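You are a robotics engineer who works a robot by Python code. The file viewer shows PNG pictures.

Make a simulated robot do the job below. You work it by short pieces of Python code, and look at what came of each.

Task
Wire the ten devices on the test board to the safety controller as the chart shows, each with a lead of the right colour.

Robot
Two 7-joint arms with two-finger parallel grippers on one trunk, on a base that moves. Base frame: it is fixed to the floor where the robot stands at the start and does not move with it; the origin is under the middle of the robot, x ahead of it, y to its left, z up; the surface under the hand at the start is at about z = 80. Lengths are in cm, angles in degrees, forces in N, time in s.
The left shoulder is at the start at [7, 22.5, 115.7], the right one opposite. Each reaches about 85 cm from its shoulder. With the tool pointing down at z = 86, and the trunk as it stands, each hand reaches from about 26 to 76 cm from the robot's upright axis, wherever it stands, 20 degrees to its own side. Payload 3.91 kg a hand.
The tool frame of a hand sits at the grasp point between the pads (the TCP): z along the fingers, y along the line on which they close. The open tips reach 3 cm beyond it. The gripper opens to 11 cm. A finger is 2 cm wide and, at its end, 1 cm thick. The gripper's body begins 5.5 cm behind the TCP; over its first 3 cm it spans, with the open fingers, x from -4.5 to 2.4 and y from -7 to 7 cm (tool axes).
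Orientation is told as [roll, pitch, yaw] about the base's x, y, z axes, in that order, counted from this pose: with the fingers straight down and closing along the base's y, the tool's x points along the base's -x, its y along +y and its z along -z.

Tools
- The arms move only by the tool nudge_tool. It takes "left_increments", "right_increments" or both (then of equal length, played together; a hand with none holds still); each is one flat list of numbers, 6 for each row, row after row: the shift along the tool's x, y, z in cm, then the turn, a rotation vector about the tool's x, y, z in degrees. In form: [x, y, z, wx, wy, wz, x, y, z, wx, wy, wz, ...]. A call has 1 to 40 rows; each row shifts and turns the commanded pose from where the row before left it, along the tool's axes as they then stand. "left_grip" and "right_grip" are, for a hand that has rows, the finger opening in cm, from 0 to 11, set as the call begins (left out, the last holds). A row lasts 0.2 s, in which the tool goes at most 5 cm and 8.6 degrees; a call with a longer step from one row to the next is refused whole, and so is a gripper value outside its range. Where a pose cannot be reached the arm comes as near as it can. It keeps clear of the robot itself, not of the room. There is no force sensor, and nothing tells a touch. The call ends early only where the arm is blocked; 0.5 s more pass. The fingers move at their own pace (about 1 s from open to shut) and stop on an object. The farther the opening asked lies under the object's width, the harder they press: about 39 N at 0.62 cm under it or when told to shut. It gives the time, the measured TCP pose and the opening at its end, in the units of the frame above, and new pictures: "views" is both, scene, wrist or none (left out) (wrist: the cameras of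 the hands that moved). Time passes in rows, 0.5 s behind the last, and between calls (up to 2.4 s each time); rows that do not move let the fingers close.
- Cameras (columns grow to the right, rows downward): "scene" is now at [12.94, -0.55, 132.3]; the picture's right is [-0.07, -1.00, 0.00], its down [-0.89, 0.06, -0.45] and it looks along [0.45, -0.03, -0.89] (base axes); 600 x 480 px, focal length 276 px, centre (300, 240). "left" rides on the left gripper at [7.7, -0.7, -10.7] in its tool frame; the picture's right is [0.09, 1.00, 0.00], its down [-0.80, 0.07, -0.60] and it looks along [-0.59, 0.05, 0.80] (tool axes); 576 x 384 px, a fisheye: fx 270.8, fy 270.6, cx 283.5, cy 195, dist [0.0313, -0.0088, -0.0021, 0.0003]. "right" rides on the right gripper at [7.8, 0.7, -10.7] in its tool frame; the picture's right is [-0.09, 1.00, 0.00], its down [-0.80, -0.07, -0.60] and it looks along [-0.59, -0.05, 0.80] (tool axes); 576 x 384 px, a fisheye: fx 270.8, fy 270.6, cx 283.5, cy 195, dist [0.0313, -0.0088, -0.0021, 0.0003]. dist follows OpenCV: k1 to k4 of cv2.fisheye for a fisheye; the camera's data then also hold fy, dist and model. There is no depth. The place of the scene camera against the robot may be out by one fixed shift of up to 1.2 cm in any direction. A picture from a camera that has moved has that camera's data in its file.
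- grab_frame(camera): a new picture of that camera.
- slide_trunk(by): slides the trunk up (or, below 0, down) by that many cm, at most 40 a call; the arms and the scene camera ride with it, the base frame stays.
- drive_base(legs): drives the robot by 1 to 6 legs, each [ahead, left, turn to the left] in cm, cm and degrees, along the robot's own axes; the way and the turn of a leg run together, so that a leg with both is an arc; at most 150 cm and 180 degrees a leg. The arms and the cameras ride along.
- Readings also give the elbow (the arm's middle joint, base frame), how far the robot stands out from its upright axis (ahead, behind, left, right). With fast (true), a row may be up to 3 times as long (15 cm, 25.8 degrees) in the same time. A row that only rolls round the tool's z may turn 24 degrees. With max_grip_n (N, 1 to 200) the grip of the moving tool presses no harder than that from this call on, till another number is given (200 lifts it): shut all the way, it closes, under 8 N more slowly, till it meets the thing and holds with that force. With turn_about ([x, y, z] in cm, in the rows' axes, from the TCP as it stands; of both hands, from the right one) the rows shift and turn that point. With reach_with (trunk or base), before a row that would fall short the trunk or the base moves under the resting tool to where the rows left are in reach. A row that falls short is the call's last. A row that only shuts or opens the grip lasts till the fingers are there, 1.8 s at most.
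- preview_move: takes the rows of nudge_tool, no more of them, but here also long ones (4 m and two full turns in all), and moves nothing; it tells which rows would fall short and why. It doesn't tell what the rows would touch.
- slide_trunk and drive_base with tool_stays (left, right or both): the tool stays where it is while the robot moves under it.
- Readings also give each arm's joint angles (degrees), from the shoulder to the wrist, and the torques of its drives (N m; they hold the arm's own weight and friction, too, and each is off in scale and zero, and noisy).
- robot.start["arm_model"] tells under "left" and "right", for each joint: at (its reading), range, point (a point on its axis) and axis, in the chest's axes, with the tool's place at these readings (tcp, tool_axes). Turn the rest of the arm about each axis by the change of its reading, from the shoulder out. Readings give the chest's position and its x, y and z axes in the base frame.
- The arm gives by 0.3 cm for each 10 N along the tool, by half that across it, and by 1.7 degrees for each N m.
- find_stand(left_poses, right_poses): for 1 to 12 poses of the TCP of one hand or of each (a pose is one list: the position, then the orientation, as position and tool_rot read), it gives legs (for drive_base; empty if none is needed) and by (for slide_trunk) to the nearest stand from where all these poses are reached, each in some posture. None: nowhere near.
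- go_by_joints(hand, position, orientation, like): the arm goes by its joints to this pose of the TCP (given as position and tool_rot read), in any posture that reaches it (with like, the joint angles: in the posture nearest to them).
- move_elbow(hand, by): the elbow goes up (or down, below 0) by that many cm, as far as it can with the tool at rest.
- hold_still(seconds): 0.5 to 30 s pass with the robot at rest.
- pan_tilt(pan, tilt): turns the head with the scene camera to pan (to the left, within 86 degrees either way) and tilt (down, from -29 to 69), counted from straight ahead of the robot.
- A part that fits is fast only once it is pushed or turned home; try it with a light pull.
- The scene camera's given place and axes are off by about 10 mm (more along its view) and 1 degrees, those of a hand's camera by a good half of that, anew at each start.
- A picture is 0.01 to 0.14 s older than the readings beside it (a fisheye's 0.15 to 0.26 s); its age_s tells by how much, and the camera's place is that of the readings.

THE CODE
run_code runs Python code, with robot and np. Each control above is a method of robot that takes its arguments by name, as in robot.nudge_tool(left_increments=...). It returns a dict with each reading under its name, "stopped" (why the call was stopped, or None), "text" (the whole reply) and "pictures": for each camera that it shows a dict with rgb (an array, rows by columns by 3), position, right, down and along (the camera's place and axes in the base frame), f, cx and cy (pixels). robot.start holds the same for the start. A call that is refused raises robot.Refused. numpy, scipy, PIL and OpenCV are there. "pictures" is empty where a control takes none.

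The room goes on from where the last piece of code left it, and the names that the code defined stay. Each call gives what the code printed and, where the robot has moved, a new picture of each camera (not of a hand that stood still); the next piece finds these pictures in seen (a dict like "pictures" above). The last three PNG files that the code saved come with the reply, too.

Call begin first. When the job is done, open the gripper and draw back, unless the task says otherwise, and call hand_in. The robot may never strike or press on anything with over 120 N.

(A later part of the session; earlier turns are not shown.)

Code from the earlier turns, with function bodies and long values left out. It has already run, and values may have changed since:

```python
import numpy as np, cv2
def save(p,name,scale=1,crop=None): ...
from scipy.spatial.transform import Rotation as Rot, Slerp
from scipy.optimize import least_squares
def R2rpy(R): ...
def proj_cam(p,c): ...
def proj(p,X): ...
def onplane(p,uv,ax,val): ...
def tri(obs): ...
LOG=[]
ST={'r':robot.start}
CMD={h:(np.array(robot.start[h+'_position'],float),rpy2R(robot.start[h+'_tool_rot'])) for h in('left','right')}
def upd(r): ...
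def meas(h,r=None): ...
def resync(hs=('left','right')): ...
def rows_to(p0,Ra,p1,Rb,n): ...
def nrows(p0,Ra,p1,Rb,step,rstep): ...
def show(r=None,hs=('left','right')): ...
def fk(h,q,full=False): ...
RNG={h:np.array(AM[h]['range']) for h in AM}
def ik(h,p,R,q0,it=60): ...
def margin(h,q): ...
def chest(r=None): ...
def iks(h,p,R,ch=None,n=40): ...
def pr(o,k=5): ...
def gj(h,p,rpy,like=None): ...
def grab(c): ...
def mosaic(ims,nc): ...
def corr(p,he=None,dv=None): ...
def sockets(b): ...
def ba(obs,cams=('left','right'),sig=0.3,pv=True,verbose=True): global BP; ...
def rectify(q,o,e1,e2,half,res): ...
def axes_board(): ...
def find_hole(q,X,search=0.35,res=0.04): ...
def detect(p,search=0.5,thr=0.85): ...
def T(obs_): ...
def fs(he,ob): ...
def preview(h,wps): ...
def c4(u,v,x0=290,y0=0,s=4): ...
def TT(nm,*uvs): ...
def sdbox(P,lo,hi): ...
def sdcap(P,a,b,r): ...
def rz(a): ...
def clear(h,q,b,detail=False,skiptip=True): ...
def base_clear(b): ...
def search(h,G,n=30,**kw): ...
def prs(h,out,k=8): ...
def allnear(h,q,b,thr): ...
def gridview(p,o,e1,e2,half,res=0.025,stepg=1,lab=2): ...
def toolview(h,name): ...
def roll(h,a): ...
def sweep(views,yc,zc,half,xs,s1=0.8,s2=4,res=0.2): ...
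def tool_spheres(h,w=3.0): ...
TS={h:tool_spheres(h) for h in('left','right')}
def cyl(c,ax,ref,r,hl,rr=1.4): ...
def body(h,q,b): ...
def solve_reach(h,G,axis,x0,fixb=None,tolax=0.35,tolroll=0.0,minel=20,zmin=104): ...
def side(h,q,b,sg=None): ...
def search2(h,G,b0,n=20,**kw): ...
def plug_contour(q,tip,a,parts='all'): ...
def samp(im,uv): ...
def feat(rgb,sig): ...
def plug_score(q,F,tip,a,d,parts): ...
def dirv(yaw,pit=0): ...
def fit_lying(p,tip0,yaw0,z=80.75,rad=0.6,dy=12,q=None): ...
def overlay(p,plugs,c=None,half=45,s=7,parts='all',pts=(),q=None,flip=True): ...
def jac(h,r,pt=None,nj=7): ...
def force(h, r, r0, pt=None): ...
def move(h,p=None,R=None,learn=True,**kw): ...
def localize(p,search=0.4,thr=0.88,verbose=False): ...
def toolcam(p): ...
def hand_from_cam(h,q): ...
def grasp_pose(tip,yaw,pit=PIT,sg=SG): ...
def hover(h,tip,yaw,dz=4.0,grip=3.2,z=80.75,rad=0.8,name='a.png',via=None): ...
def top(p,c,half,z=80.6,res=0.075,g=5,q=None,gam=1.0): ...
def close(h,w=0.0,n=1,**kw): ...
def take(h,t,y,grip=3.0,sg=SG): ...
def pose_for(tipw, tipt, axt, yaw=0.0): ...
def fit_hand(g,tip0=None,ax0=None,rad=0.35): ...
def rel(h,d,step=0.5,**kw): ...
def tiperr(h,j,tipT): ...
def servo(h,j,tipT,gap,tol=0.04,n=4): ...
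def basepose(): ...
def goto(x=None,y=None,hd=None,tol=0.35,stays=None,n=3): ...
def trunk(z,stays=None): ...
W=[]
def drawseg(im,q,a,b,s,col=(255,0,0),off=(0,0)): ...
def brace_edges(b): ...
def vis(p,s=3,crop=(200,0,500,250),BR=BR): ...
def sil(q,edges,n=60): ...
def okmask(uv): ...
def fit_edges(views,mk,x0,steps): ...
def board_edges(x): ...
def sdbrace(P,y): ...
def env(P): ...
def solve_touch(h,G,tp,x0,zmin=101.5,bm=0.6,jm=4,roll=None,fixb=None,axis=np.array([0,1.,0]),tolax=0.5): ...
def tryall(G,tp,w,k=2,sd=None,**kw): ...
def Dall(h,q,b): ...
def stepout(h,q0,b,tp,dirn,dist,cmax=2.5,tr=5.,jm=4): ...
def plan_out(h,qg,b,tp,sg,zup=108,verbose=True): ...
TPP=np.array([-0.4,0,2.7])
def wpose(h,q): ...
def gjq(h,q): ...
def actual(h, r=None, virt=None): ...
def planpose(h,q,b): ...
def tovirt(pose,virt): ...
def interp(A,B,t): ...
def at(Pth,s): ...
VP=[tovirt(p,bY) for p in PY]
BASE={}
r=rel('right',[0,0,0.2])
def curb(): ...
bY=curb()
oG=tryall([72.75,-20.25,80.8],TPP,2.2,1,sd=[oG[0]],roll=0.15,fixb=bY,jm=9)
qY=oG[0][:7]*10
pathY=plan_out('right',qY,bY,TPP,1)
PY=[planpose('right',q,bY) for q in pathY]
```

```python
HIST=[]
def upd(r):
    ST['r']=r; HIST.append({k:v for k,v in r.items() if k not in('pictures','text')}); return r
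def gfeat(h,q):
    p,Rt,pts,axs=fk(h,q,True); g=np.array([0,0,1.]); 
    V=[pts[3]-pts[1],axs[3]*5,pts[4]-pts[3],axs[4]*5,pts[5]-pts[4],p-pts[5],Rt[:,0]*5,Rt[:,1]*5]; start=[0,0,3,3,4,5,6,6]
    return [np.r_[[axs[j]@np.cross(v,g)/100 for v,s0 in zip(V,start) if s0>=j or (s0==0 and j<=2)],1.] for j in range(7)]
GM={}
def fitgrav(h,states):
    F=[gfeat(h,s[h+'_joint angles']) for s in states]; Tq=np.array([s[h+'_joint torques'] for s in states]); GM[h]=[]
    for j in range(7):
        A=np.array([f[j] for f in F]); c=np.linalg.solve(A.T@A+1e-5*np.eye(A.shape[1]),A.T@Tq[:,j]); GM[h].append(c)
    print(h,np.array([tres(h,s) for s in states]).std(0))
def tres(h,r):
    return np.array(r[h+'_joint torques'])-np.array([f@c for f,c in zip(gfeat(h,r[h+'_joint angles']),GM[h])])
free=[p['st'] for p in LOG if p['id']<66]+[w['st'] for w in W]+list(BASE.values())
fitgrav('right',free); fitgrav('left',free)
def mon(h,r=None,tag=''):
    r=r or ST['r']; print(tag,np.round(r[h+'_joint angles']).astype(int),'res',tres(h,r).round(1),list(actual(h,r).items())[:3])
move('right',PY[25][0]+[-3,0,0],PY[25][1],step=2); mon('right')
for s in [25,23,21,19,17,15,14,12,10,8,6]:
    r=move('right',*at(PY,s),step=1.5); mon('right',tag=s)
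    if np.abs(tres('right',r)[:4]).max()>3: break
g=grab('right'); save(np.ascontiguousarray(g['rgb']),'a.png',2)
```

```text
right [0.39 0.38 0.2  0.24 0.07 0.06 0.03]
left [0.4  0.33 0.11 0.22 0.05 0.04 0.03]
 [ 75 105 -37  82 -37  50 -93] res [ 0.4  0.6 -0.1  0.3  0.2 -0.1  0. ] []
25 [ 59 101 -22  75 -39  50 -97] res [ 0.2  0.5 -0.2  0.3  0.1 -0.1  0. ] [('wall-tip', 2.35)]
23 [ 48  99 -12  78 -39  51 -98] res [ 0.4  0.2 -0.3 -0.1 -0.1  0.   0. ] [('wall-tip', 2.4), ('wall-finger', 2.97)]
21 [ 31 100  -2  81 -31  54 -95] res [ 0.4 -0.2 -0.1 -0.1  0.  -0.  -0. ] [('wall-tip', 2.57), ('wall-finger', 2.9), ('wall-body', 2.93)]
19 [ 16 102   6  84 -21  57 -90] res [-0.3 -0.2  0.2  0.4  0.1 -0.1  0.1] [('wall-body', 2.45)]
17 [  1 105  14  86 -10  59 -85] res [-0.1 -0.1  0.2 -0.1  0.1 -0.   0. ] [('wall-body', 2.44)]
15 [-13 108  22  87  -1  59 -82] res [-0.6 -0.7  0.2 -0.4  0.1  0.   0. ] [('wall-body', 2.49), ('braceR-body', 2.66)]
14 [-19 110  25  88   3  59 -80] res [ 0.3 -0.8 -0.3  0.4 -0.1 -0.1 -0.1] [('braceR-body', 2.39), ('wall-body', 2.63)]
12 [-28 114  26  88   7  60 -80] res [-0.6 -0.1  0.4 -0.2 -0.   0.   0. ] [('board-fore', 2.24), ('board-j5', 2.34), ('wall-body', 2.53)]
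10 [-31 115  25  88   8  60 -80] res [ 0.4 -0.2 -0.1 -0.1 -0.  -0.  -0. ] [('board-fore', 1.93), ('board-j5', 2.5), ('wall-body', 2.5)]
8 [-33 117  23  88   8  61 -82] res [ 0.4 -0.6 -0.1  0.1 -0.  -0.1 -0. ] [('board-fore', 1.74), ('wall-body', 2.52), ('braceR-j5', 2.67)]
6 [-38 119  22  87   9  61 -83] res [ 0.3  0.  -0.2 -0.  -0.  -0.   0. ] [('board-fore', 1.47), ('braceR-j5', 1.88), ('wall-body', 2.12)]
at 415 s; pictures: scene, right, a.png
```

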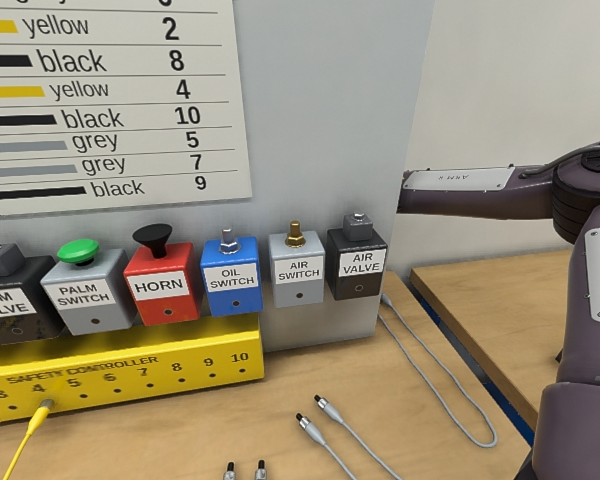

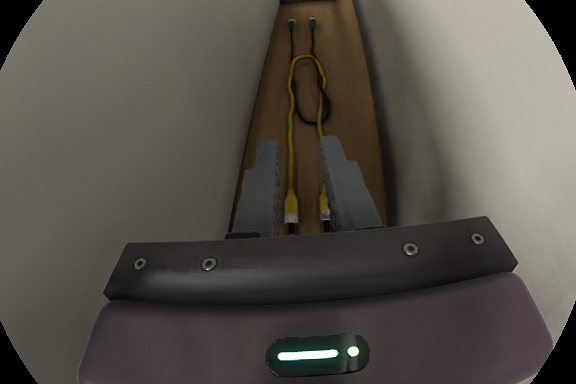

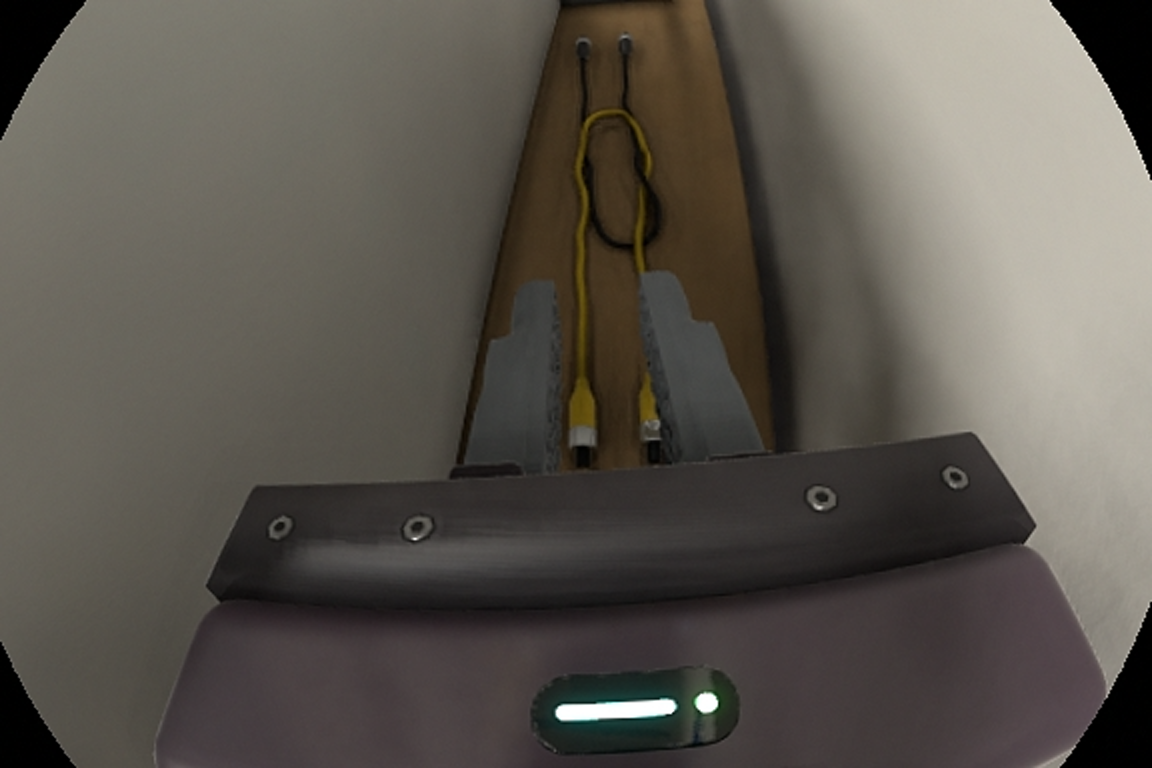

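```python
gG=g; save(top(gG,(70.5,5),(33,11),z=80.4,res=0.04,gam=0.55),'a.png')
for t0_,y0 in[((72.75,-20.75),-87),((68.9,-20.9),-88),((65.3,29.5),90),((69.9,29),90)]: print(fit_lying(gG,t0_,y0,rad=1.0))
for s in [8,10,12,14,15,17,19,21,23,25]: r=move('right',*at(PY,s),step=1.5); mon('right',tag=s)
```

```text
(array([ 72.79, -20.87,  80.75]), np.float64(-85.61871228001974), np.float64(0.3762234479119195))
(array([ 68.87, -21.23,  80.75]), np.float64(-84.82483322238757), np.float64(0.46316896622034315))
(array([64.77, 27.35, 80.75]), np.float64(97.93408953835815), np.float64(0.30832843634710516))
(array([69.54, 27.39, 80.75]), np.float64(93.85638587516962), np.float64(0.33060146889592584))
8 [-33 117  23  89   8  61 -81] res [-0.8 -0.7  0.1 -0.2  0.1  0.   0.1] [('board-fore', 1.73), ('wall-body', 2.56), ('board-j5', 2.67)]
10 [-30 116  24  88   8  61 -80] res [ 0.1  0.3  0.2 -0.1  0.1  0.   0. ] [('board-fore', 1.92), ('wall-body', 2.5), ('board-j5', 2.54)]
12 [-29 114  28  88   6  60 -80] res [ 0.2  0.1  0.2 -0.1  0.1  0.1  0. ] [('board-fore', 2.13), ('board-j5', 2.34), ('wall-body', 2.44)]
14 [-20 110  26  88   4  59 -80] res [ 0.1  0.2 -0.2 -0.3  0.1  0.1  0. ] [('braceR-body', 2.44), ('wall-body', 2.48)]
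15 [-13 109  22  87   0  59 -81] res [-0.5  0.   0.3 -0.6  0.2  0.   0. ] [('wall-body', 2.45), ('braceR-body', 2.74)]
17 [  2 105  13  86  -9  58 -84] res [ 0.2  0.3 -0.2  0.  -0.1 -0.1  0. ] [('wall-body', 2.35)]
19 [ 16 102   7  84 -21  57 -91] res [-0.4  0.6  0.4 -0.4  0.1  0.1  0.1] [('wall-body', 2.38)]
21 [ 33 100  -3  81 -32  54 -96] res [ 0.4 -0.3 -0.2  0.2 -0.  -0.1 -0. ] [('wall-tip', 2.82)]
23 [ 50  98 -14  78 -40  51 -99] res [-0.2  0.4  0.2  0.1  0.1 -0.1  0. ] [('wall-tip', 2.56)]
25 [ 62 100 -23  75 -41  49 -99] res [ 0.1  0.6  0.   0.1 -0.  -0.1  0. ] [('wall-tip', 2.46)]
at 427 s; pictures: scene, right, a.png
```

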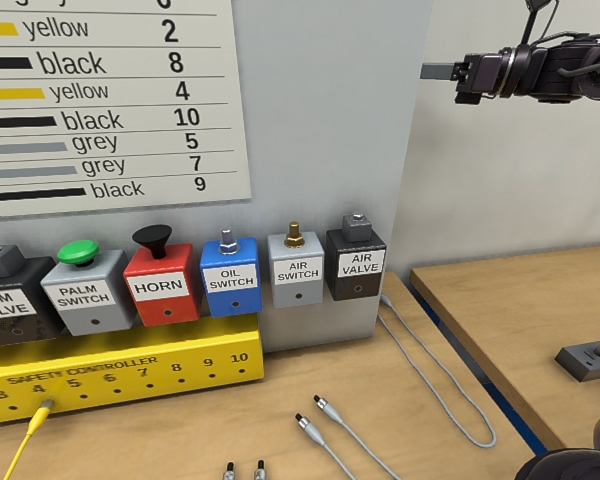

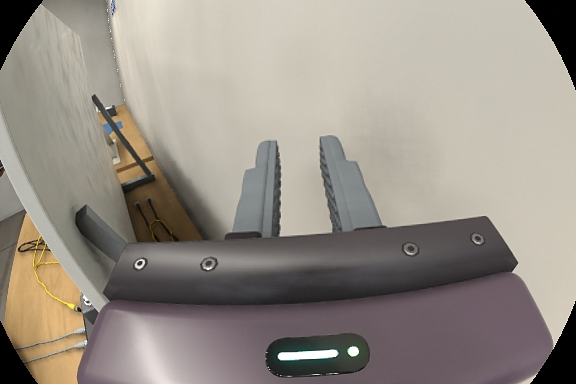

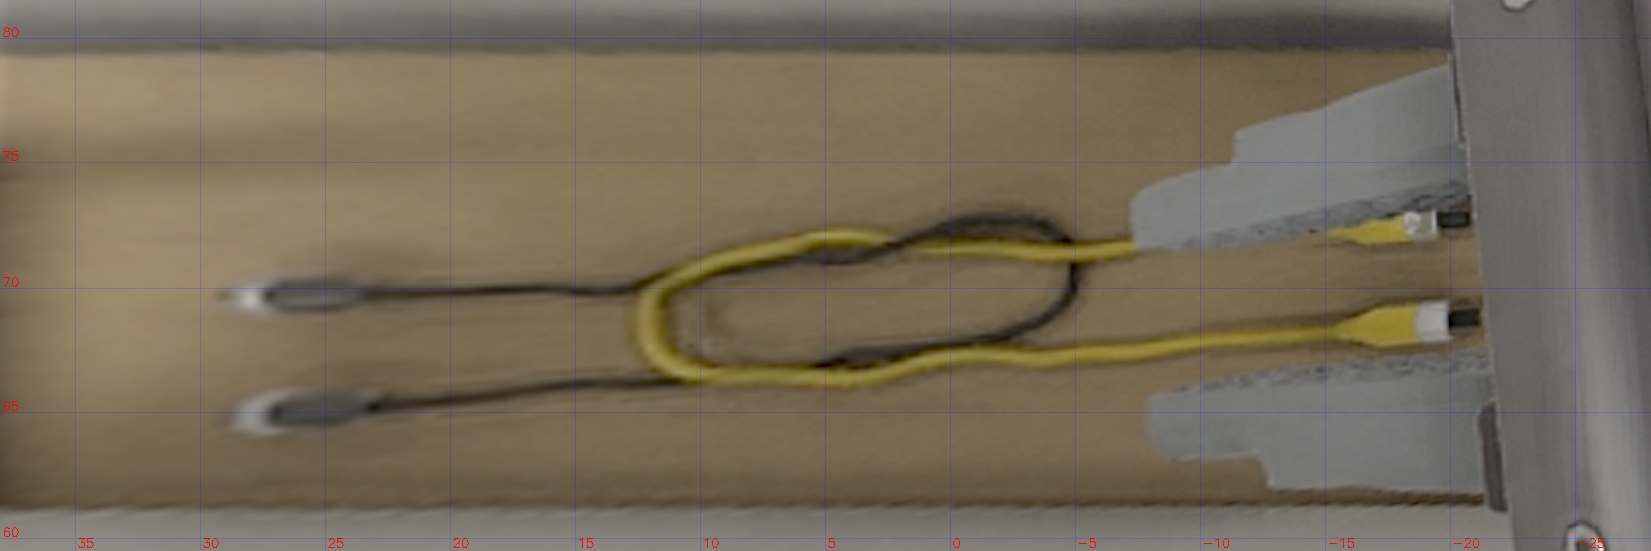

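```python
sd=[oG[0],np.r_[7.1,5.6,-6.8,6.3,-6.7,4.9,-15,oG[0][7:11],0],np.r_[6.0,5.0,-4.4,6.7,-7.5,3.5,-16.5,oG[0][7:11],0]]
kw=dict(sd=sd,roll=0.15,fixb=bY,jm=9)
print('pinch near'); tryall([68.9,-20.65,80.8],TPP,2.0,1,**kw)
for w in(4,6,8,10):
    print('board-side finger',w); tryall([68.3,-20.65,80.8],[-0.4,-w/2,2.7],w,1,**kw)
print('both nuts'); tryall([70.85,-19.3,80.8],TPP,6.4,1,**kw)
for y in(-21,-22,-23,-24): tryall([72.5,y,80.85],TPP,4.6,1,**kw)
print(PY[0][1])
```

```text
pinch near
[68.9, -20.65, 80.8] [-0.4  0.   2.7] 2.0
-0.11 [  77.   55.  -85.   63.  -64.   65. -153.] [  8.  -23.4  25.  103.7] [-19.  69. -86.] {'board-fore': -0.1, 'wall-j6': -0.1, 'table-box': -0.0, 'dev-fore': 3.3, 'footR-flange': 1.8, 'braceR-j6': -0.1}
     {'board-fore': -0.1, 'wall-j6': -0.1, 'table-box': -0.0, 'braceR-flange': 0.0, 'braceR-fore': -0.1, 'braceR-j5': -0.1, 'braceR-j6': -0.1}
board-side finger 4
[68.3, -20.65, 80.8] [-0.4, -2.0, 2.7] 4
-0.0 [  73.   55.  -76.   63.  -64.   58. -163.] [  8.  -23.4  25.  103.7] [ 13.  68. -56.] {'board-fore': 0.0, 'wall-j6': -0.0, 'table-box': 0.4, 'dev-fore': 3.3, 'footR-flange': 2.4, 'braceR-j6': -0.0}
     {'board-fore': 0.0, 'wall-j6': -0.0, 'table-box': 0.4, 'braceR-fore': 0.1, 'braceR-j5': -0.0, 'braceR-j6': -0.0}
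board-side finger 6
[68.3, -20.65, 80.8] [-0.4, -3.0, 2.7] 6
0.13 [  70.   55.  -70.   64.  -65.   53. -163.] [  8.  -23.4  25.  103.7] [ 17.  66. -55.] {'board-fore': 0.2, 'wall-j6': 0.1, 'table-box': 0.8, 'dev-fore': 3.5, 'footR-flange': 3.0, 'braceR-j5': 0.1}
     {'board-fore': 0.2, 'wall-j6': 0.1, 'braceR-fore': 0.3, 'braceR-j5': 0.1, 'braceR-j6': 0.1}
board-side finger 8
[68.3, -20.65, 80.8] [-0.4, -4.0, 2.7] 8
0.25 [  67.   55.  -64.   65.  -66.   48. -163.] [  8.  -23.4  25.  103.7] [ 19.  65. -55.] {'board-fore': 0.3, 'wall-j6': 0.3, 'table-box': 1.2, 'dev-fore': 3.6, 'footR-flange': 3.4, 'braceR-j6': 0.3}
     {'board-fore': 0.3, 'wall-j6': 0.3, 'braceR-fore': 0.6, 'braceR-j5': 0.3, 'braceR-j6': 0.3}
board-side finger 10
[68.3, -20.65, 80.8] [-0.4, -5.0, 2.7] 10
0.32 [  64.   55.  -57.   66.  -67.   41. -161.] [  8.  -23.4  25.  103.7] [ 19.  62. -59.] {'board-fore': 0.3, 'wall-finger': 0.3, 'table-box': 1.8, 'dev-fore': 3.7, 'footR-flange': 4.2, 'braceR-j6': 0.3}
     {'board-fore': 0.3, 'wall-body': 0.3, 'wall-finger': 0.3, 'wall-j6': 0.6, 'braceR-j5': 0.3, 'braceR-j6': 0.3}
both nuts
[70.85, -19.3, 80.8] [-0.4  0.   2.7] 6.4
-0.05 [  69.   54.  -71.   62.  -64.   56. -154.] [  8.  -23.4  25.  103.7] [ -8.  70. -81.] {'board-fore': -0.0, 'wall-j6': -0.0, 'table-box': -0.0, 'dev-fore': 3.3, 'footR-flange': 2.1, 'braceR-j6': -0.0}
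     {'board-fore': -0.0, 'wall-j6': -0.0, 'table-box': -0.0, 'braceR-fore': 0.1, 'braceR-j5': -0.0, 'braceR-j6': -0.0}
[72.5, -21, 80.85] [-0.4  0.   2.7] 4.6
0.53 [  65.   54.  -56.   64.  -75.   38. -151.] [  8.  -23.4  25.  103.7] [-11.  59. -90.] {'board-fore': 0.6, 'wall-j6': 0.5, 'table-box': 1.9, 'dev-fore': 3.9, 'footR-flange': 4.0, 'braceR-j6': 0.5}
     {'board-fore': 0.6, 'wall-body': 0.8, 'wall-j6': 0.5, 'braceR-flange': 0.8, 'braceR-j6': 0.5}
[72.5, -22, 80.85] [-0.4  0.   2.7] 4.6
0.7 [  68.   56.  -60.   65.  -75.   37. -149.] [  8.  -23.4  25.  103.7] [-10.  55. -90.] {'board-fore': 0.7, 'wall-j6': 0.7, 'table-box': 2.5, 'dev-fore': 4.1, 'footR-box': 3.7, 'braceR-j6': 0.7}
     {'board-fore': 0.7, 'wall-body': 0.9, 'wall-j6': 0.7, 'braceR-flange': 0.7, 'braceR-j6': 0.7}
[72.5, -23, 80.85] [-0.4  0.   2.7] 4.6
0.75 [  73.   57.  -66.   67.  -75.   37. -147.] [  8.  -23.4  25.  103.7] [-10.  52. -90.] {'board-fore': 0.8, 'wall-j6': 0.7, 'table-box': 3.1, 'dev-fore': 4.1, 'footR-box': 3.4, 'braceR-flange': 0.7}
     {'board-fore': 0.8, 'wall-body': 0.9, 'wall-j6': 0.7, 'braceR-flange': 0.7, 'braceR-j6': 0.9}
[72.5, -24, 80.85] [-0.4  0.   2.7] 4.6
0.7 [  78.   58.  -73.   67.  -75.   37. -146.] [  8.  -23.4  25.  103.7] [ -9.  48. -89.] {'board-fore': 0.7, 'wall-j6': 0.7, 'table-box': 3.6, 'dev-fore': 4.1, 'footR-box': 3.3, 'braceR-flange': 0.7}
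     {'board-fore': 0.7, 'wall-body': 0.9, 'wall-j6': 0.7, 'braceR-flange': 0.7}
[[ 0.05  0.98 -0.18]
 [ 0.48  0.13  0.87]
 [ 0.88 -0.13 -0.46]]
at 427 s; pictures: none, as the robot has not moved
```

```python
move('right',PY[25][0]+[-2,0,0],PY[25][1]); 
qa=np.array(ST['r']['right_joint angles']); print(qa,fk('right',qa,True)[2][3],fk('right',pathY[25],True)[2][3])
def toposture(h,qt,n=4):
    q0=np.array(ST['r'][h+'_joint angles']); p,R=CMD[h]
    for t in np.linspace(0,1,n+1)[1:]:
        gj(h,p,R2rpy(R),q0+(np.array(qt)-q0)*t); mon(h)
toposture('right',pathY[25])
for s in [25,23,21,19,17,15,14,12,10,8,6,5]:
    r=move('right',*at(PY,s),step=1.5); mon('right',tag=s)
    if np.abs(tres('right',r)[:4]).max()>3 or r['right_joint angles'][4]>-50: break
```

```text
[ 74.9 102.6 -35.3  79.8 -40.6  48.6 -96.4] [  1.8  -52.02   3.  ] [  9.27 -52.4    1.56]
 [ 77 102 -36  79 -43  48 -98] res [-0.6  0.4  0.2 -0.3  0.   0.   0. ] []
 [  82  100  -38   79  -47   47 -101] res [-0.4  0.5  0.4 -0.2 -0.1  0.  -0. ] []
 [  80  101  -38   79  -45   47 -100] res [0.3 0.7 0.1 0.3 0.1 0.  0. ] []
 [  84  100  -40   79  -48   46 -102] res [ 0.1  0.3  0.2 -0.1 -0.   0.   0. ] []
25 [  70   95  -25   73  -52   45 -106] res [ 0.6  0.7  0.2  0.2  0.  -0.1  0. ] [('wall-tip', 2.12), ('wall-finger', 2.92)]
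23 [  48   95   -8   76  -48   49 -105] res [ 0.3 -0.1 -0.4 -0.4 -0.1 -0.  -0. ] [('wall-tip', 2.13), ('wall-finger', 2.69)]
at 434 s; pictures: scene, right
```

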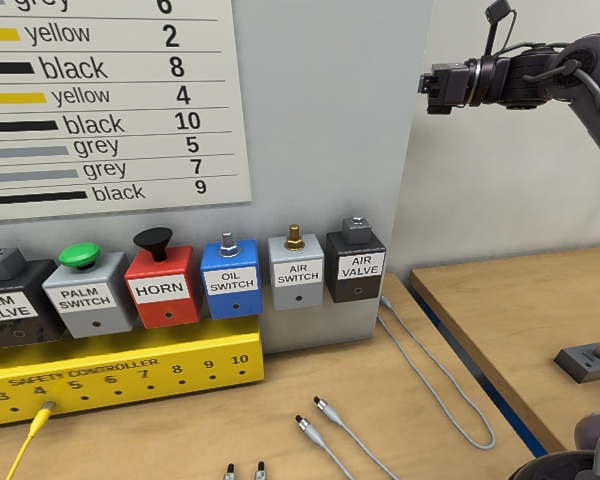

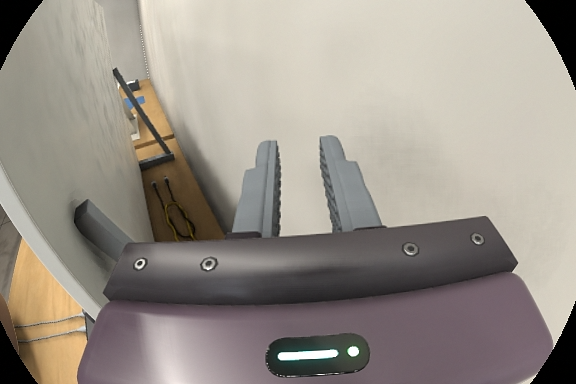

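```python
def ikfix(h,p,R,q0,j,val):
    lo,hi=RNG[h].T; idx=[i for i in range(7) if i!=j]
    def f(x):
        q=np.zeros(7); q[idx]=x; q[j]=val; pp,Rt=fk(h,q); return np.r_[pp-p,20*Rot.from_matrix(R@Rt.T).as_rotvec(),0.0005*(x-q0[idx])]
    s=least_squares(f,np.clip(q0[idx],lo[idx]+.1,hi[idx]-.1),bounds=(lo[idx],hi[idx])); q=np.zeros(7); q[idx]=s.x; q[j]=val; return q,np.linalg.norm(s.fun[:6])
def setq5(h,val,stp=5,verbose=True):
    for k in range(12):
        q0=np.array(ST['r'][h+'_joint angles'])
        if abs(q0[4]-val)<2.5: break
        p,R=fk(h,q0); q,e=ikfix(h,p,R,q0,4,q0[4]+np.clip(val-q0[4],-stp,stp))
        dev=np.linalg.norm(fk(h,(q+q0)/2)[0]-p)
        if e>0.1 or dev>0.6: print('no',q,e,dev); break
        gj(h,CMD[h][0],R2rpy(CMD[h][1]),q)
        if verbose: mon(h,tag='dev %.2f'%dev)
        if abs(ST['r'][h+'_joint angles'][4]-q0[4])<0.7: break
setq5('right',-72)
```

```text
dev 0.06 [  45   94   -3   75  -51   48 -107] res [-0.4  0.8  0.  -0.1  0.2  0.1  0. ] [('wall-tip', 2.14), ('wall-finger', 2.7)]
dev 0.12 [  41   92    4   74  -55   46 -110] res [ 0.3  0.9 -0.1  0.2  0.1  0.   0. ] [('wall-tip', 2.12), ('wall-finger', 2.68)]
dev 0.60 [  43   92    2   75  -55   46 -110] res [ 0.4 -0.3  0.3 -0.4 -0.1 -0.1 -0. ] [('wall-tip', 2.11), ('wall-finger', 2.67)]
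at 439 s; pictures: scene
```

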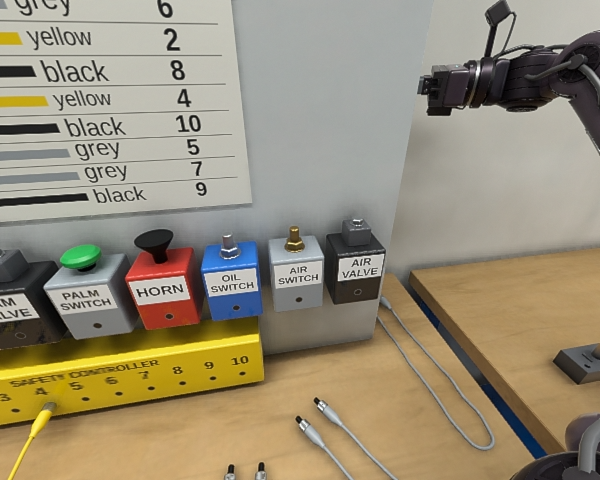

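```python
q0=np.array(ST['r']['right_joint angles'])
for s in(17,19,21,23):
    print(s,[round(Dall('right',q0+(pathY[s]-q0)*t,bY)[0].min(),1) for t in np.linspace(0,1,9)])
def gjb(h,q,b):
    p,R=planpose(h,q,b); return gj(h,p,R2rpy(R),q)
for t in(0.33,0.66,1): gjb('right',q0+(pathY[19]-q0)*t,bY); mon('right')
for s in(16,14): gjb('right',pathY[s],bY); mon('right',tag=s)
if ST['r']['right_joint angles'][4]<-62:
    for s in [12,10,8,6,5]:
        r=move('right',*at(PY,s),step=1.5); mon('right',tag=s)
        if np.abs(tres('right',r)[:4]).max()>3 or r['right_joint angles'][4]>-50: break
```

```text
17 [np.float64(2.6), np.float64(2.3), np.float64(2.1), np.float64(2.0), np.float64(2.0), np.float64(2.2), np.float64(2.1), np.float64(2.2), np.float64(2.5)]
19 [np.float64(2.6), np.float64(2.4), np.float64(2.1), np.float64(2.0), np.float64(1.9), np.float64(2.0), np.float64(2.2), np.float64(2.4), np.float64(2.5)]
21 [np.float64(2.6), np.float64(2.4), np.float64(2.2), np.float64(2.0), np.float64(1.9), np.float64(1.9), np.float64(1.9), np.float64(2.0), np.float64(2.1)]
23 [np.float64(2.6), np.float64(2.5), np.float64(2.3), np.float64(2.2), np.float64(2.1), np.float64(2.1), np.float64(2.0), np.float64(2.1), np.float64(2.2)]
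 [  44   84    7   74  -67   41 -118] res [ 0.6  0.7 -0.2 -0.2  0.1  0.1  0. ] [('wall-tip', 2.08), ('wall-finger', 2.53)]
 [  43   86   -1   78  -56   46 -113] res [-0.5 -0.2  0.1 -0.2 -0.  -0.  -0. ] [('wall-tip', 2.02), ('wall-finger', 2.29), ('wall-body', 2.55)]
 [  73   80  -27   77  -66   43 -120] res [ 0.4  0.3  0.3  0.  -0.1  0.1  0. ] [('wall-body', 2.6), ('wall-tip', 2.92), ('wall-finger', 2.98)]
16 [  76   73  -32   79  -69   43 -124] res [-0.1 -1.2 -0.3  0.1  0.1  0.  -0. ] [('wall-body', 2.66), ('braceR-body', 2.9)]
14 [  78   68  -38   80  -68   44 -126] res [ 1.4  0.  -2.  -0.   0.3  0.1  0.1] [('braceR-body', 2.47), ('wall-body', 2.62)]
12 [  78   65  -43   79  -71   44 -128] res [ 0.3 -0.7 -0.1 -0.1 -0.1  0.1 -0. ] [('wall-body', 2.77), ('braceR-body', 2.86), ('board-fore', 2.98)]
10 [  78   65  -48   78  -72   45 -131] res [-0.6  0.3  0.1  0.2 -0.   0.1  0. ] [('wall-body', 2.41), ('braceR-body', 2.78), ('board-fore', 2.87)]
8 [  76   65  -50   79  -72   45 -132] res [ 0.6 -0.7 -0.2 -0.6 -0.1 -0.1 -0.1] [('board-fore', 2.46), ('wall-body', 2.61), ('braceR-flange', 2.66)]
6 [  79   66  -60   78  -70   47 -133] res [ 0.1 -0.5 -0.5 -0.5 -0.1 -0.  -0. ] [('board-fore', 2.07), ('wall-body', 2.18), ('wall-j6', 2.19)]
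5 [  79   65  -63   77  -70   45 -135] res [ 0.2  0.2  0.4  0.2  0.  -0.1  0. ] [('board-fore', 1.82), ('wall-j6', 1.88), ('wall-body', 1.9)]
at 451 s; pictures: scene, right
```

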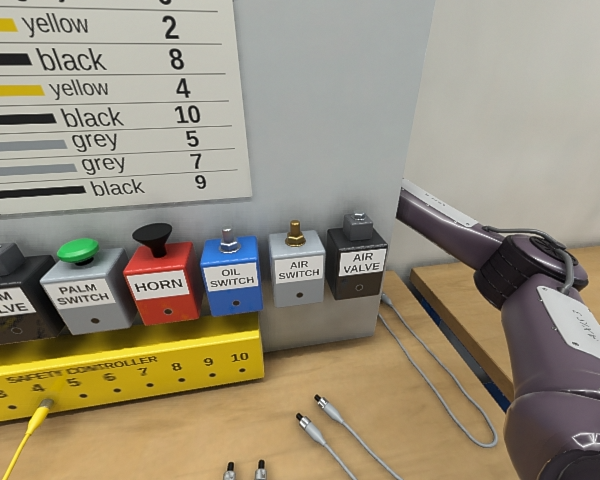

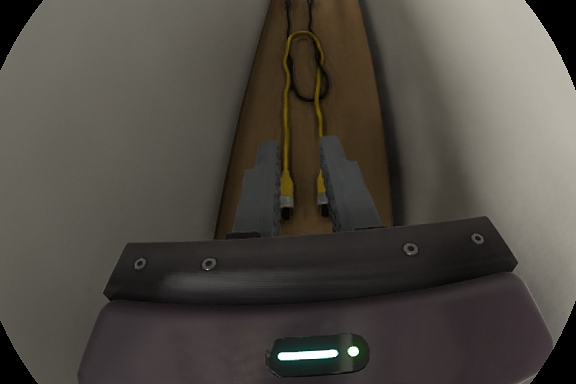

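```python
def elbowto(h,q5,gain=0.3):
    d=(q5-ST['r'][h+'_joint angles'][4])*gain
    if abs(d)>0.5: upd(robot.move_elbow(hand=h,by=float(np.clip(d,-3,3)))); mon(h,tag='elb')
close('right',6.0)
for s in [4.5,4,3.5,3,2.5,2]:
    r=move('right',*at(PY,s),step=1.0); mon('right',tag=s)
    if np.abs(tres('right',r)[:4]).max()>2.5: break
    if s in(4,3): elbowto('right',-76)
g=grab('right'); L=[]
for t0_,y0 in[((72.8,-20.85),-86),((68.9,-21.2),-85)]: t,y,sc_=fit_lying(g,t0_,y0,rad=0.6); print(t,y,sc_); L.append((t,dirv(y)))
save(overlay(g,L,proj(corr(g),np.array([71,-19,80.8])),70,5,flip=False),'a.png')
```

```text
4.5 [  78   64  -64   76  -70   44 -136] res [-0.5  0.2 -0.2  0.1 -0.   0.1 -0. ] [('board-fore', 1.7), ('wall-body', 1.72), ('wall-j6', 1.73)]
4 [  77   64  -65   76  -69   44 -137] res [-0.1 -0.5 -0.1  0.1  0.   0.   0. ] [('wall-j6', 1.37), ('wall-body', 1.42), ('braceR-flange', 1.66)]
elb [  69   60  -50   73  -78   38 -142] res [ 0.5 -0.1 -0.4 -0.3 -0.1  0.1 -0.1] [('wall-j6', 1.41), ('wall-body', 1.42), ('braceR-flange', 1.66)]
3.5 [  69   60  -55   73  -75   38 -142] res [-0.7  0.2  0.2  0.3  0.1 -0.   0. ] [('braceR-flange', 1.38), ('board-fore', 1.51), ('wall-body', 1.51)]
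3 [  70   60  -58   72  -73   38 -143] res [-0.7 -0.2  0.3  0.1  0.  -0.   0. ] [('wall-body', 1.13), ('wall-j6', 1.13), ('braceR-flange', 1.37)]
elb [  70   60  -58   72  -73   38 -143] res [-0.2  0.3 -0.  -0.1 -0.1  0.1 -0. ] [('wall-body', 1.14), ('wall-j6', 1.14), ('braceR-flange', 1.37)]
2.5 [  69   60  -58   72  -72   38 -143] res [-0.5  0.4  0.  -0.   0.1 -0.   0. ] [('wall-j6', 1.11), ('wall-body', 1.13), ('braceR-flange', 1.2)]
2 [  68   60  -58   71  -71   38 -144] res [-0.2  0.2  0.1 -0.1 -0.  -0.1  0. ] [('braceR-flange', 0.92), ('braceR-j6', 0.94), ('wall-j6', 1.07)]
[ 72.96 -21.11  80.75] -85.76526167101889 0.43014488640156656
[ 69.14 -21.53  80.75] -83.98858412381152 0.45555291679453724
at 458 s; pictures: scene, right, a.png
```

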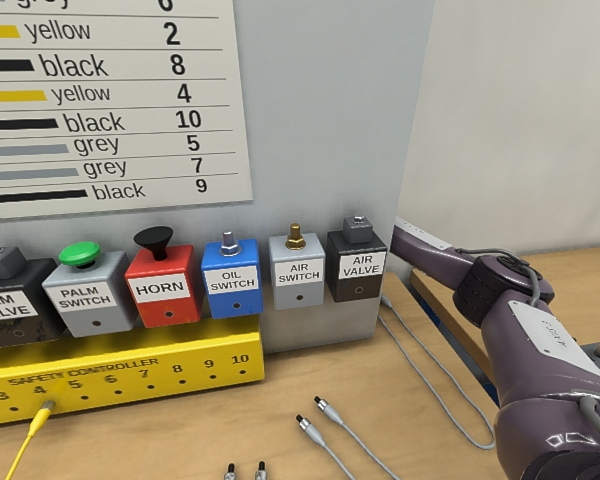

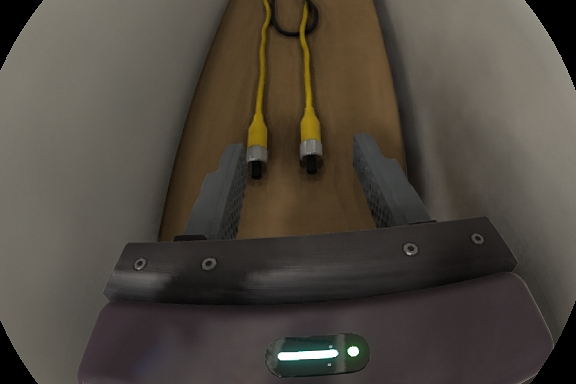

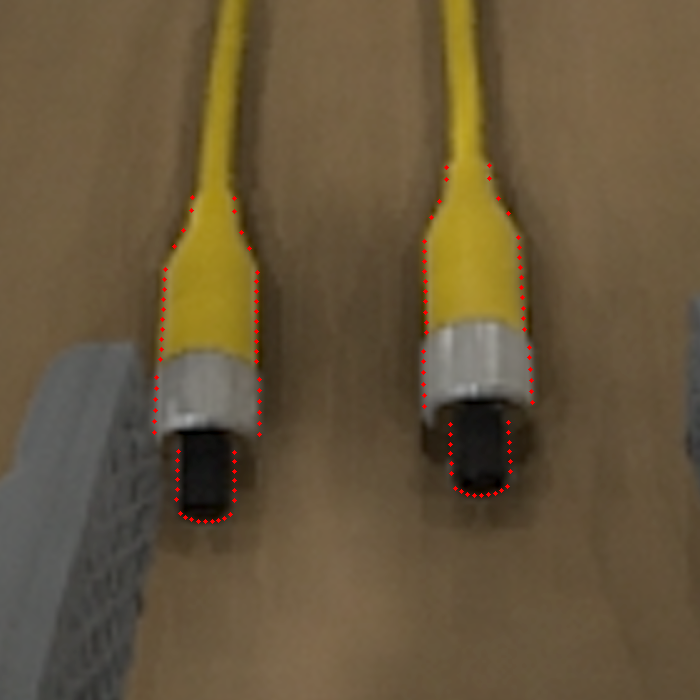

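```python
qa=np.array(ST['r']['right_joint angles']); sd=[np.r_[qa/10,oG[0][7:11],0],np.r_[6.9,5.4,-7.1,6.2,-6.4,5.6,-15.4,oG[0][7:11],0]]
kw=dict(sd=sd,roll=0.01,fixb=bY,jm=9); OPT={}
for gx,gy,w in[(71.1,-19.8,6.3),(71.6,-19.8,7.3),(72.1,-19.8,8.3),(71.6,-20.2,7.3),(71.6,-19.4,7.3)]:
    o=tryall([gx,gy,80.8],TPP,w,1,**kw); OPT[gx,gy]=o[0]; p,R=planpose('right',o[0][:7]*10,bY)
    print('     tips',p+R@[-0.5,-w/2,3],p+R@[-0.5,w/2,3],'low corner',p+R@[-1,0,3],'z',R[:,2])
```

```text
[71.1, -19.8, 80.8] [-0.4  0.   2.7] 6.3
0.11 [  70.   55.  -71.   64.  -65.   53. -155.] [  8.  -23.4  25.  103.7] [ -1.  67. -75.] {'board-fore': 0.1, 'wall-j6': 0.1, 'table-box': 0.6, 'dev-fore': 3.5, 'footR-flange': 2.8, 'braceR-j6': 0.1}
     {'board-fore': 0.1, 'wall-j6': 0.1, 'braceR-fore': 0.3, 'braceR-j5': 0.1, 'braceR-j6': 0.1}
     tips [ 68.01 -20.48  80.62] [ 74.05 -18.67  80.56] low corner [ 71.08 -19.77  80.13] z [-0.27  0.88 -0.4 ]
[71.6, -19.8, 80.8] [-0.4  0.   2.7] 7.3
0.19 [  67.   54.  -64.   63.  -69.   48. -157.] [  8.  -23.4  25.  103.7] [ -1.  66. -76.] {'board-fore': 0.2, 'wall-j6': 0.2, 'table-box': 0.7, 'dev-fore': 3.6, 'footR-flange': 2.9, 'braceR-j6': 0.2}
     {'board-fore': 0.2, 'wall-j6': 0.2, 'braceR-j6': 0.2}
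     tips [ 68.01 -20.53  80.62] [ 75.06 -18.62  80.55] low corner [ 71.59 -19.77  80.13] z [-0.24  0.88 -0.41]
[72.1, -19.8, 80.8] [-0.4  0.   2.7] 8.3
0.25 [  64.   54.  -59.   62.  -71.   45. -158.] [  8.  -23.4  25.  103.7] [ -1.  65. -78.] {'board-fore': 0.3, 'wall-j6': 0.3, 'table-box': 0.8, 'dev-fore': 3.6, 'footR-flange': 3.0, 'braceR-j6': 0.3}
     {'board-fore': 0.3, 'wall-j6': 0.3, 'braceR-j6': 0.3}
     tips [ 68.01 -20.55  80.63] [ 76.08 -18.6   80.54] low corner [ 72.09 -19.78  80.13] z [-0.22  0.88 -0.42]
[71.6, -20.2, 80.8] [-0.4  0.   2.7] 7.3
0.27 [  67.   54.  -63.   63.  -71.   47. -158.] [  8.  -23.4  25.  103.7] [ -1.  64. -76.] {'board-fore': 0.3, 'wall-j6': 0.3, 'table-box': 1.0, 'dev-fore': 3.6, 'footR-flange': 3.1, 'braceR-j6': 0.3}
     {'board-fore': 0.3, 'wall-j6': 0.3, 'braceR-j6': 0.3}
     tips [ 68.01 -20.93  80.62] [ 75.06 -19.03  80.54] low corner [ 71.59 -20.19  80.13] z [-0.24  0.87 -0.43]
[71.6, -19.4, 80.8] [-0.4  0.   2.7] 7.3
0.1 [  68.   55.  -67.   64.  -65.   51. -155.] [  8.  -23.4  25.  103.7] [ -1.  67. -76.] {'board-fore': 0.1, 'wall-j6': 0.1, 'table-box': 0.5, 'dev-fore': 3.5, 'footR-flange': 2.8, 'braceR-j6': 0.1}
     {'board-fore': 0.1, 'wall-j6': 0.1, 'table-box': 0.5, 'braceR-fore': 0.3, 'braceR-j5': 0.1, 'braceR-j6': 0.1}
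     tips [ 68.01 -20.12  80.63] [ 75.06 -18.22  80.56] low corner [ 71.58 -19.36  80.13] z [-0.24  0.89 -0.38]
at 458 s; pictures: none, as the robot has not moved
```

```python
sd=[np.r_[qa/10,oG[0][7:11],0],np.r_[6.0,5.0,-4.4,6.7,-6.5,3.9,15.0,oG[0][7:11],0],np.r_[6.4,5.5,-5.7,6.6,-6.7,4.1,-16.5,oG[0][7:11],0],np.r_[6.4,5.5,-5.7,6.6,-6.7,4.1,12.,oG[0][7:11],0]]
for tp in([-0.9,-6.0,2.8],[0,-6.45,2.6]):
    o=tryall([69.0,-19.95,81.5],tp,11,3,sd=sd,fixb=bY,jm=9)
    for x in o[:2]: p,R=planpose('right',x[:7]*10,bY); print(R[2])
for tp in([-0.9,6.0,2.8],):
    o=tryall([69.0,-19.95,81.5],tp,11,3,sd=sd+[np.r_[8.0,5.9,-7.8,6.9,-7.0,6.4,-11.7,oG[0][7:11],0]],fixb=bY,jm=9)
```

```text
[69.0, -19.95, 81.5] [-0.9, -6.0, 2.8] 11
0.53 [ 59.  55. -49.  67. -67.  48. 163.] [  8.  -23.4  25.  103.7] [69. 42. -2.] {'board-fore': 0.5, 'wall-j6': 0.5, 'table-body': 3.5, 'dev-fore': 3.9, 'braceR-j6': 0.5}
-0.3 [  59.   55.  -46.   73.  -68.   28. -163.] [  8.  -23.4  25.  103.7] [ 32.  53. -50.] {'board-fore': -0.3, 'wall-finger': -0.3, 'table-box': 4.9, 'dev-fore': 3.0, 'braceR-j5': -0.3}
-0.31 [  71.   58.  -66.   72.  -59.   40. -163.] [  8.  -23.4  25.  103.7] [ 36.  54. -41.] {'board-fore': -0.3, 'wall-finger': -0.3, 'table-box': 4.7, 'dev-fore': 3.0, 'braceR-j5': -0.3}
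     {'board-fore': 0.5, 'wall-j6': 0.5, 'braceR-j5': 0.5, 'braceR-j6': 0.5}
[ 0.66  0.7  -0.26]
[ 0.66  0.7  -0.26]
[69.0, -19.95, 81.5] [0, -6.45, 2.6] 11
0.53 [ 57.  54. -44.  67. -67.  44. 163.] [  8.  -23.4  25.  103.7] [69. 41. -5.] {'board-fore': 0.5, 'wall-j6': 0.5, 'table-body': 3.2, 'dev-fore': 3.9, 'braceR-j6': 0.5}
-0.63 [  60.   56.  -47.   75.  -66.   26. -163.] [  8.  -23.4  25.  103.7] [ 33.  51. -50.] {'board-fore': -0.4, 'wall-finger': -0.6, 'table-box': 4.7, 'dev-fore': 2.9, 'braceR-j5': -0.6}
     {'board-fore': 0.5, 'wall-j6': 0.5, 'braceR-j5': 0.6, 'braceR-j6': 0.5}
[ 0.66  0.7  -0.27]
[ 0.66  0.7  -0.27]
[69.0, -19.95, 81.5] [-0.9, 6.0, 2.8] 11
-0.05 [  81.   57.  -86.   66.  -67.   75. -111.] [  8.  -23.4  25.  103.7] [ -76.   37. -142.] {'board-fore': -0.0, 'wall-cam': -0.0, 'table-body': 3.0, 'dev-fore': 3.3, 'footR-flange': 4.5, 'braceR-j6': -0.0}
-1.45 [  98.   62. -116.   78.  -39.   75. -132.] [  8.  -23.4  25.  103.7] [-31.  67. -90.] {'board-finger': -1.4, 'wall-j6': 2.0, 'table-box': 2.3, 'dev-fore': 3.3, 'footR-flange': 3.4, 'braceR-flange': -1.4}
-1.88 [ 25.  46.   0.  96. -75. -14.  50.] [  8.  -23.4  25.  103.7] [ -6. -51.  72.] {'board-fore': -1.7, 'wall-tip': 0.6, 'table-elbow': -0.4, 'dev-j5': 1.7, 'footR-cam': -0.7, 'braceR-j6': -1.9, 'benchR-elbow': 2.4}
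     {'board-fore': -0.0, 'wall-cam': -0.0, 'braceR-flange': -0.0, 'braceR-fore': -0.0, 'braceR-j5': 0.1, 'braceR-j6': -0.0}
at 458 s; pictures: none, as the robot has not moved
```

```python
TS['right']=tool_spheres('right',7.6)
qT=OPT[71.6,-19.8][:7]*10; pT=[qT]
for i in range(3): pT.append(stepout('right',pT[-1],bY,TPP,np.array([0,-0.25,1.])/1.03,0.7))
PT=[planpose('right',q,bY) for q in pT]
for q,(p,R) in zip(pT,PT): print(q.round(),(p+R@TPP).round(2),Dall('right',q,bY)[0].min().round(2))
close('right',7.6)
def creep(h,p,R,stp=0.3,lim=1.6,tag=''):
    A=CMD[h]; B=(np.array(p,float),R); j6a=A[0]-19*A[1][:,2]; j6b=B[0]-19*R[:,2]
    n=max(1,int(np.ceil(max(np.linalg.norm(A[0]-B[0]),np.linalg.norm(j6a-j6b))/stp)))
    for t in np.linspace(0,1,n+1)[1:]:
        r=move(h,*interp(A,B,t),learn=False,quiet=True); res=tres(h,r); pm,Rm=meas(h)
        if np.abs(res[:4]).max()>lim or abs(res[4])>0.6 or abs(res[5])>0.5 or t==1: mon(h,tag=str((pm+Rm@TPP).round(2)))
        if np.abs(res[:4]).max()>lim or abs(res[4])>0.6 or abs(res[5])>0.5: print('CONTACT?'); return False
    return True
move('right',*interp(CMD['right'],PT[3],0.5),step=1); mon('right')
ok=creep('right',*PT[3]); 
if ok: elbowto('right',pT[2][4]); ok=creep('right',*PT[2])
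if ok: elbowto('right',pT[1][4]); ok=creep('right',*PT[1])
print(meas('right')[0]-CMD['right'][0])
```

```text
[  67.   54.  -64.   63.  -69.   48. -157.] [ 71.6 -19.8  80.8] 0.19
[  69.   56.  -63.   66.  -71.   44. -156.] [ 71.72 -20.69  82.05] 0.57
[  71.   58.  -63.   68.  -73.   41. -155.] [ 72.   -21.6   83.26] 0.9
[  72.   59.  -61.   70.  -74.   40. -153.] [ 72.16 -21.95  84.75] 1.12
 [  71   61  -63   73  -69   40 -146] res [-0.6 -0.3  0.3 -0.3  0.1 -0.  -0. ] [('braceR-flange', 0.77), ('braceR-j6', 0.79), ('board-fore', 1.21)]
[ 72.08 -21.87  84.8 ] [  73   60  -65   72  -71   41 -151] res [ 0.4 -0.5 -0.3  0.1 -0.1 -0.  -0. ] [('wall-j6', 1.07), ('board-fore', 1.11), ('wall-body', 1.14)]
elb [  73   60  -65   72  -71   41 -151] res [ 0.1 -0.4 -0.2 -0.1 -0.   0.   0. ] [('wall-j6', 1.07), ('board-fore', 1.12), ('wall-body', 1.15)]
[ 71.99 -21.58  83.23] [  72   59  -66   70  -70   42 -153] res [-0.3 -0.6 -0.2 -0.2  0.   0.  -0. ] [('wall-j6', 0.79), ('board-fore', 0.91), ('braceR-j6', 0.99)]
[ 71.85 -21.22  82.51] [  71   58  -66   69  -69   44 -154] res [ 0.3 -1.8 -0.5  0.1 -0.1  0.  -0.1] [('wall-j6', 0.53), ('braceR-j6', 0.82), ('braceR-flange', 0.88)]
CONTACT?
[ 0.04 -0.18  0.01]
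at 467 s; pictures: scene, right
```

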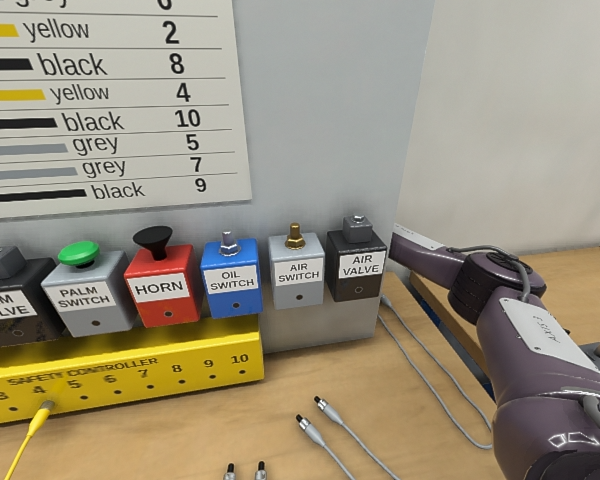

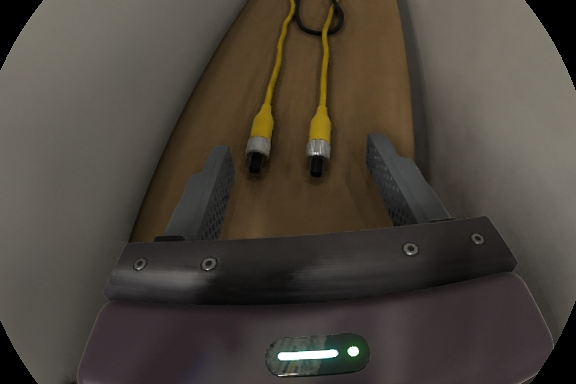

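```python
def contacts(h,res=None,r=None):
    r=r or ST['r']; res=tres(h,r) if res is None else res; q=r[h+'_joint angles']
    P_,rad,names,p,R=body(h,q,[0,0,0,0]); _,_,pts,axs=fk(h,q,True); pm,Rm=meas(h,r); M=Rm@R.T
    P_=(P_-p)@M.T+pm; pts=(pts+[0.4,0,0]-p)@M.T+pm; axs=axs@M.T; E=env(P_); out=[]
    for k in E:
        D=E[k]-rad
        if k=='table': D=np.where([n in('tip',) for n in names],D-0.0,D)
        j=D.argmin()
        if D[j]>1.2: continue
        n=np.array([env((P_[j]+0.01*e)[None])[k][0]-E[k][j] for e in np.eye(3)])/0.01; X=P_[j]-rad[j]*n
        nj={'fore':4,'j5':4,'j56':5,'j6':5,'upper':3,'elbow':3}.get(names[j],7); sg=-(np.cross(axs,X-pts)/100)@n; sg[nj:]=0
        w=1/np.array([0.45,0.45,0.25,0.25,0.08,0.07,0.04]); f=(sg*w)@(res*w)/((sg*w)@(sg*w)); out.append('%s-%s d%.2f F%.1f chi%.0f'%(k,names[j],D[j],f,(((res-f*sg)*w)**2).sum()))
    return out
def avgres(h,n=3): return np.mean([tres(h,upd(robot.hold_still(seconds=0.5))) for _ in range(n)],0)
res=avgres('right'); print(res,contacts('right',res))
```

```text
[ 0.31 -2.21 -0.14  0.3  -0.02  0.05  0.  ] ['board-fore d0.91 F5.0 chi6', 'wall-j6 d0.57 F-1.1 chi25', 'braceR-j6 d0.78 F0.9 chi26']
at 469 s; pictures: scene
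```

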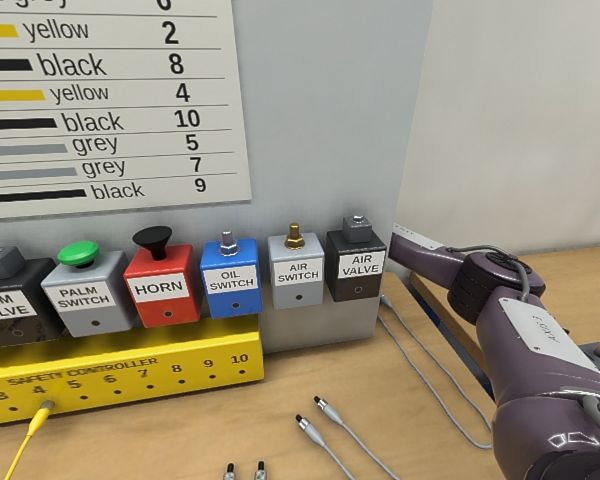

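```python
here=CMD['right']
for d in([0,-0.3,0],[0,-0.15,0],[0,0,0],[0,0.12,0],[0,-0.5,0]):
    move('right',here[0]+d,here[1],learn=False,quiet=True); res=avgres('right',2); print(d,res.round(1),contacts('right',res),ST['r']['right_joint angles'])
```

```text
[0, -0.3, 0] [-0.  -0.1 -0.   0.  -0.   0.  -0. ] ['board-fore d1.01 F0.2 chi1', 'wall-j6 d0.49 F-0.4 chi1', 'braceR-flange d0.85 F0.2 chi1'] [70.9, 58.5, -66.0, 68.6, -69.3, 44.7, -154.3]
[0, -0.15, 0] [-0.3  0.1 -0.  -0.  -0.   0.   0. ] ['board-fore d0.81 F-0.3 chi1', 'wall-j6 d0.57 F-0.3 chi1', 'braceR-j6 d0.81 F0.3 chi1'] [70.9, 58.4, -66.0, 68.7, -69.3, 44.6, -154.2]
[0, 0, 0] [ 0.5 -2.2 -0.1  0.4 -0.   0.  -0. ] ['board-fore d0.85 F5.2 chi7', 'wall-j6 d0.43 F-1.1 chi27', 'braceR-j6 d0.90 F0.7 chi27'] [71.0, 58.2, -66.0, 68.5, -69.2, 44.5, -154.0]
[0, 0.12, 0] [-0.2 -3.1 -0.2  1.2 -0.   0.   0. ] ['board-fore d0.93 F9.5 chi1', 'wall-j6 d0.44 F-3.5 chi60', 'braceR-j6 d0.96 F2.7 chi62'] [71.0, 58.0, -66.0, 68.4, -69.1, 44.3, -153.9]
[0, -0.5, 0] [-0.1 -0.1 -0.2 -0.1 -0.   0.   0. ] ['board-fore d1.11 F-0.0 chi2', 'wall-j6 d0.46 F0.1 chi2', 'braceR-flange d0.84 F0.2 chi1'] [71.0, 58.6, -66.1, 68.6, -69.5, 44.8, -154.4]
at 477 s; pictures: scene, right
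```

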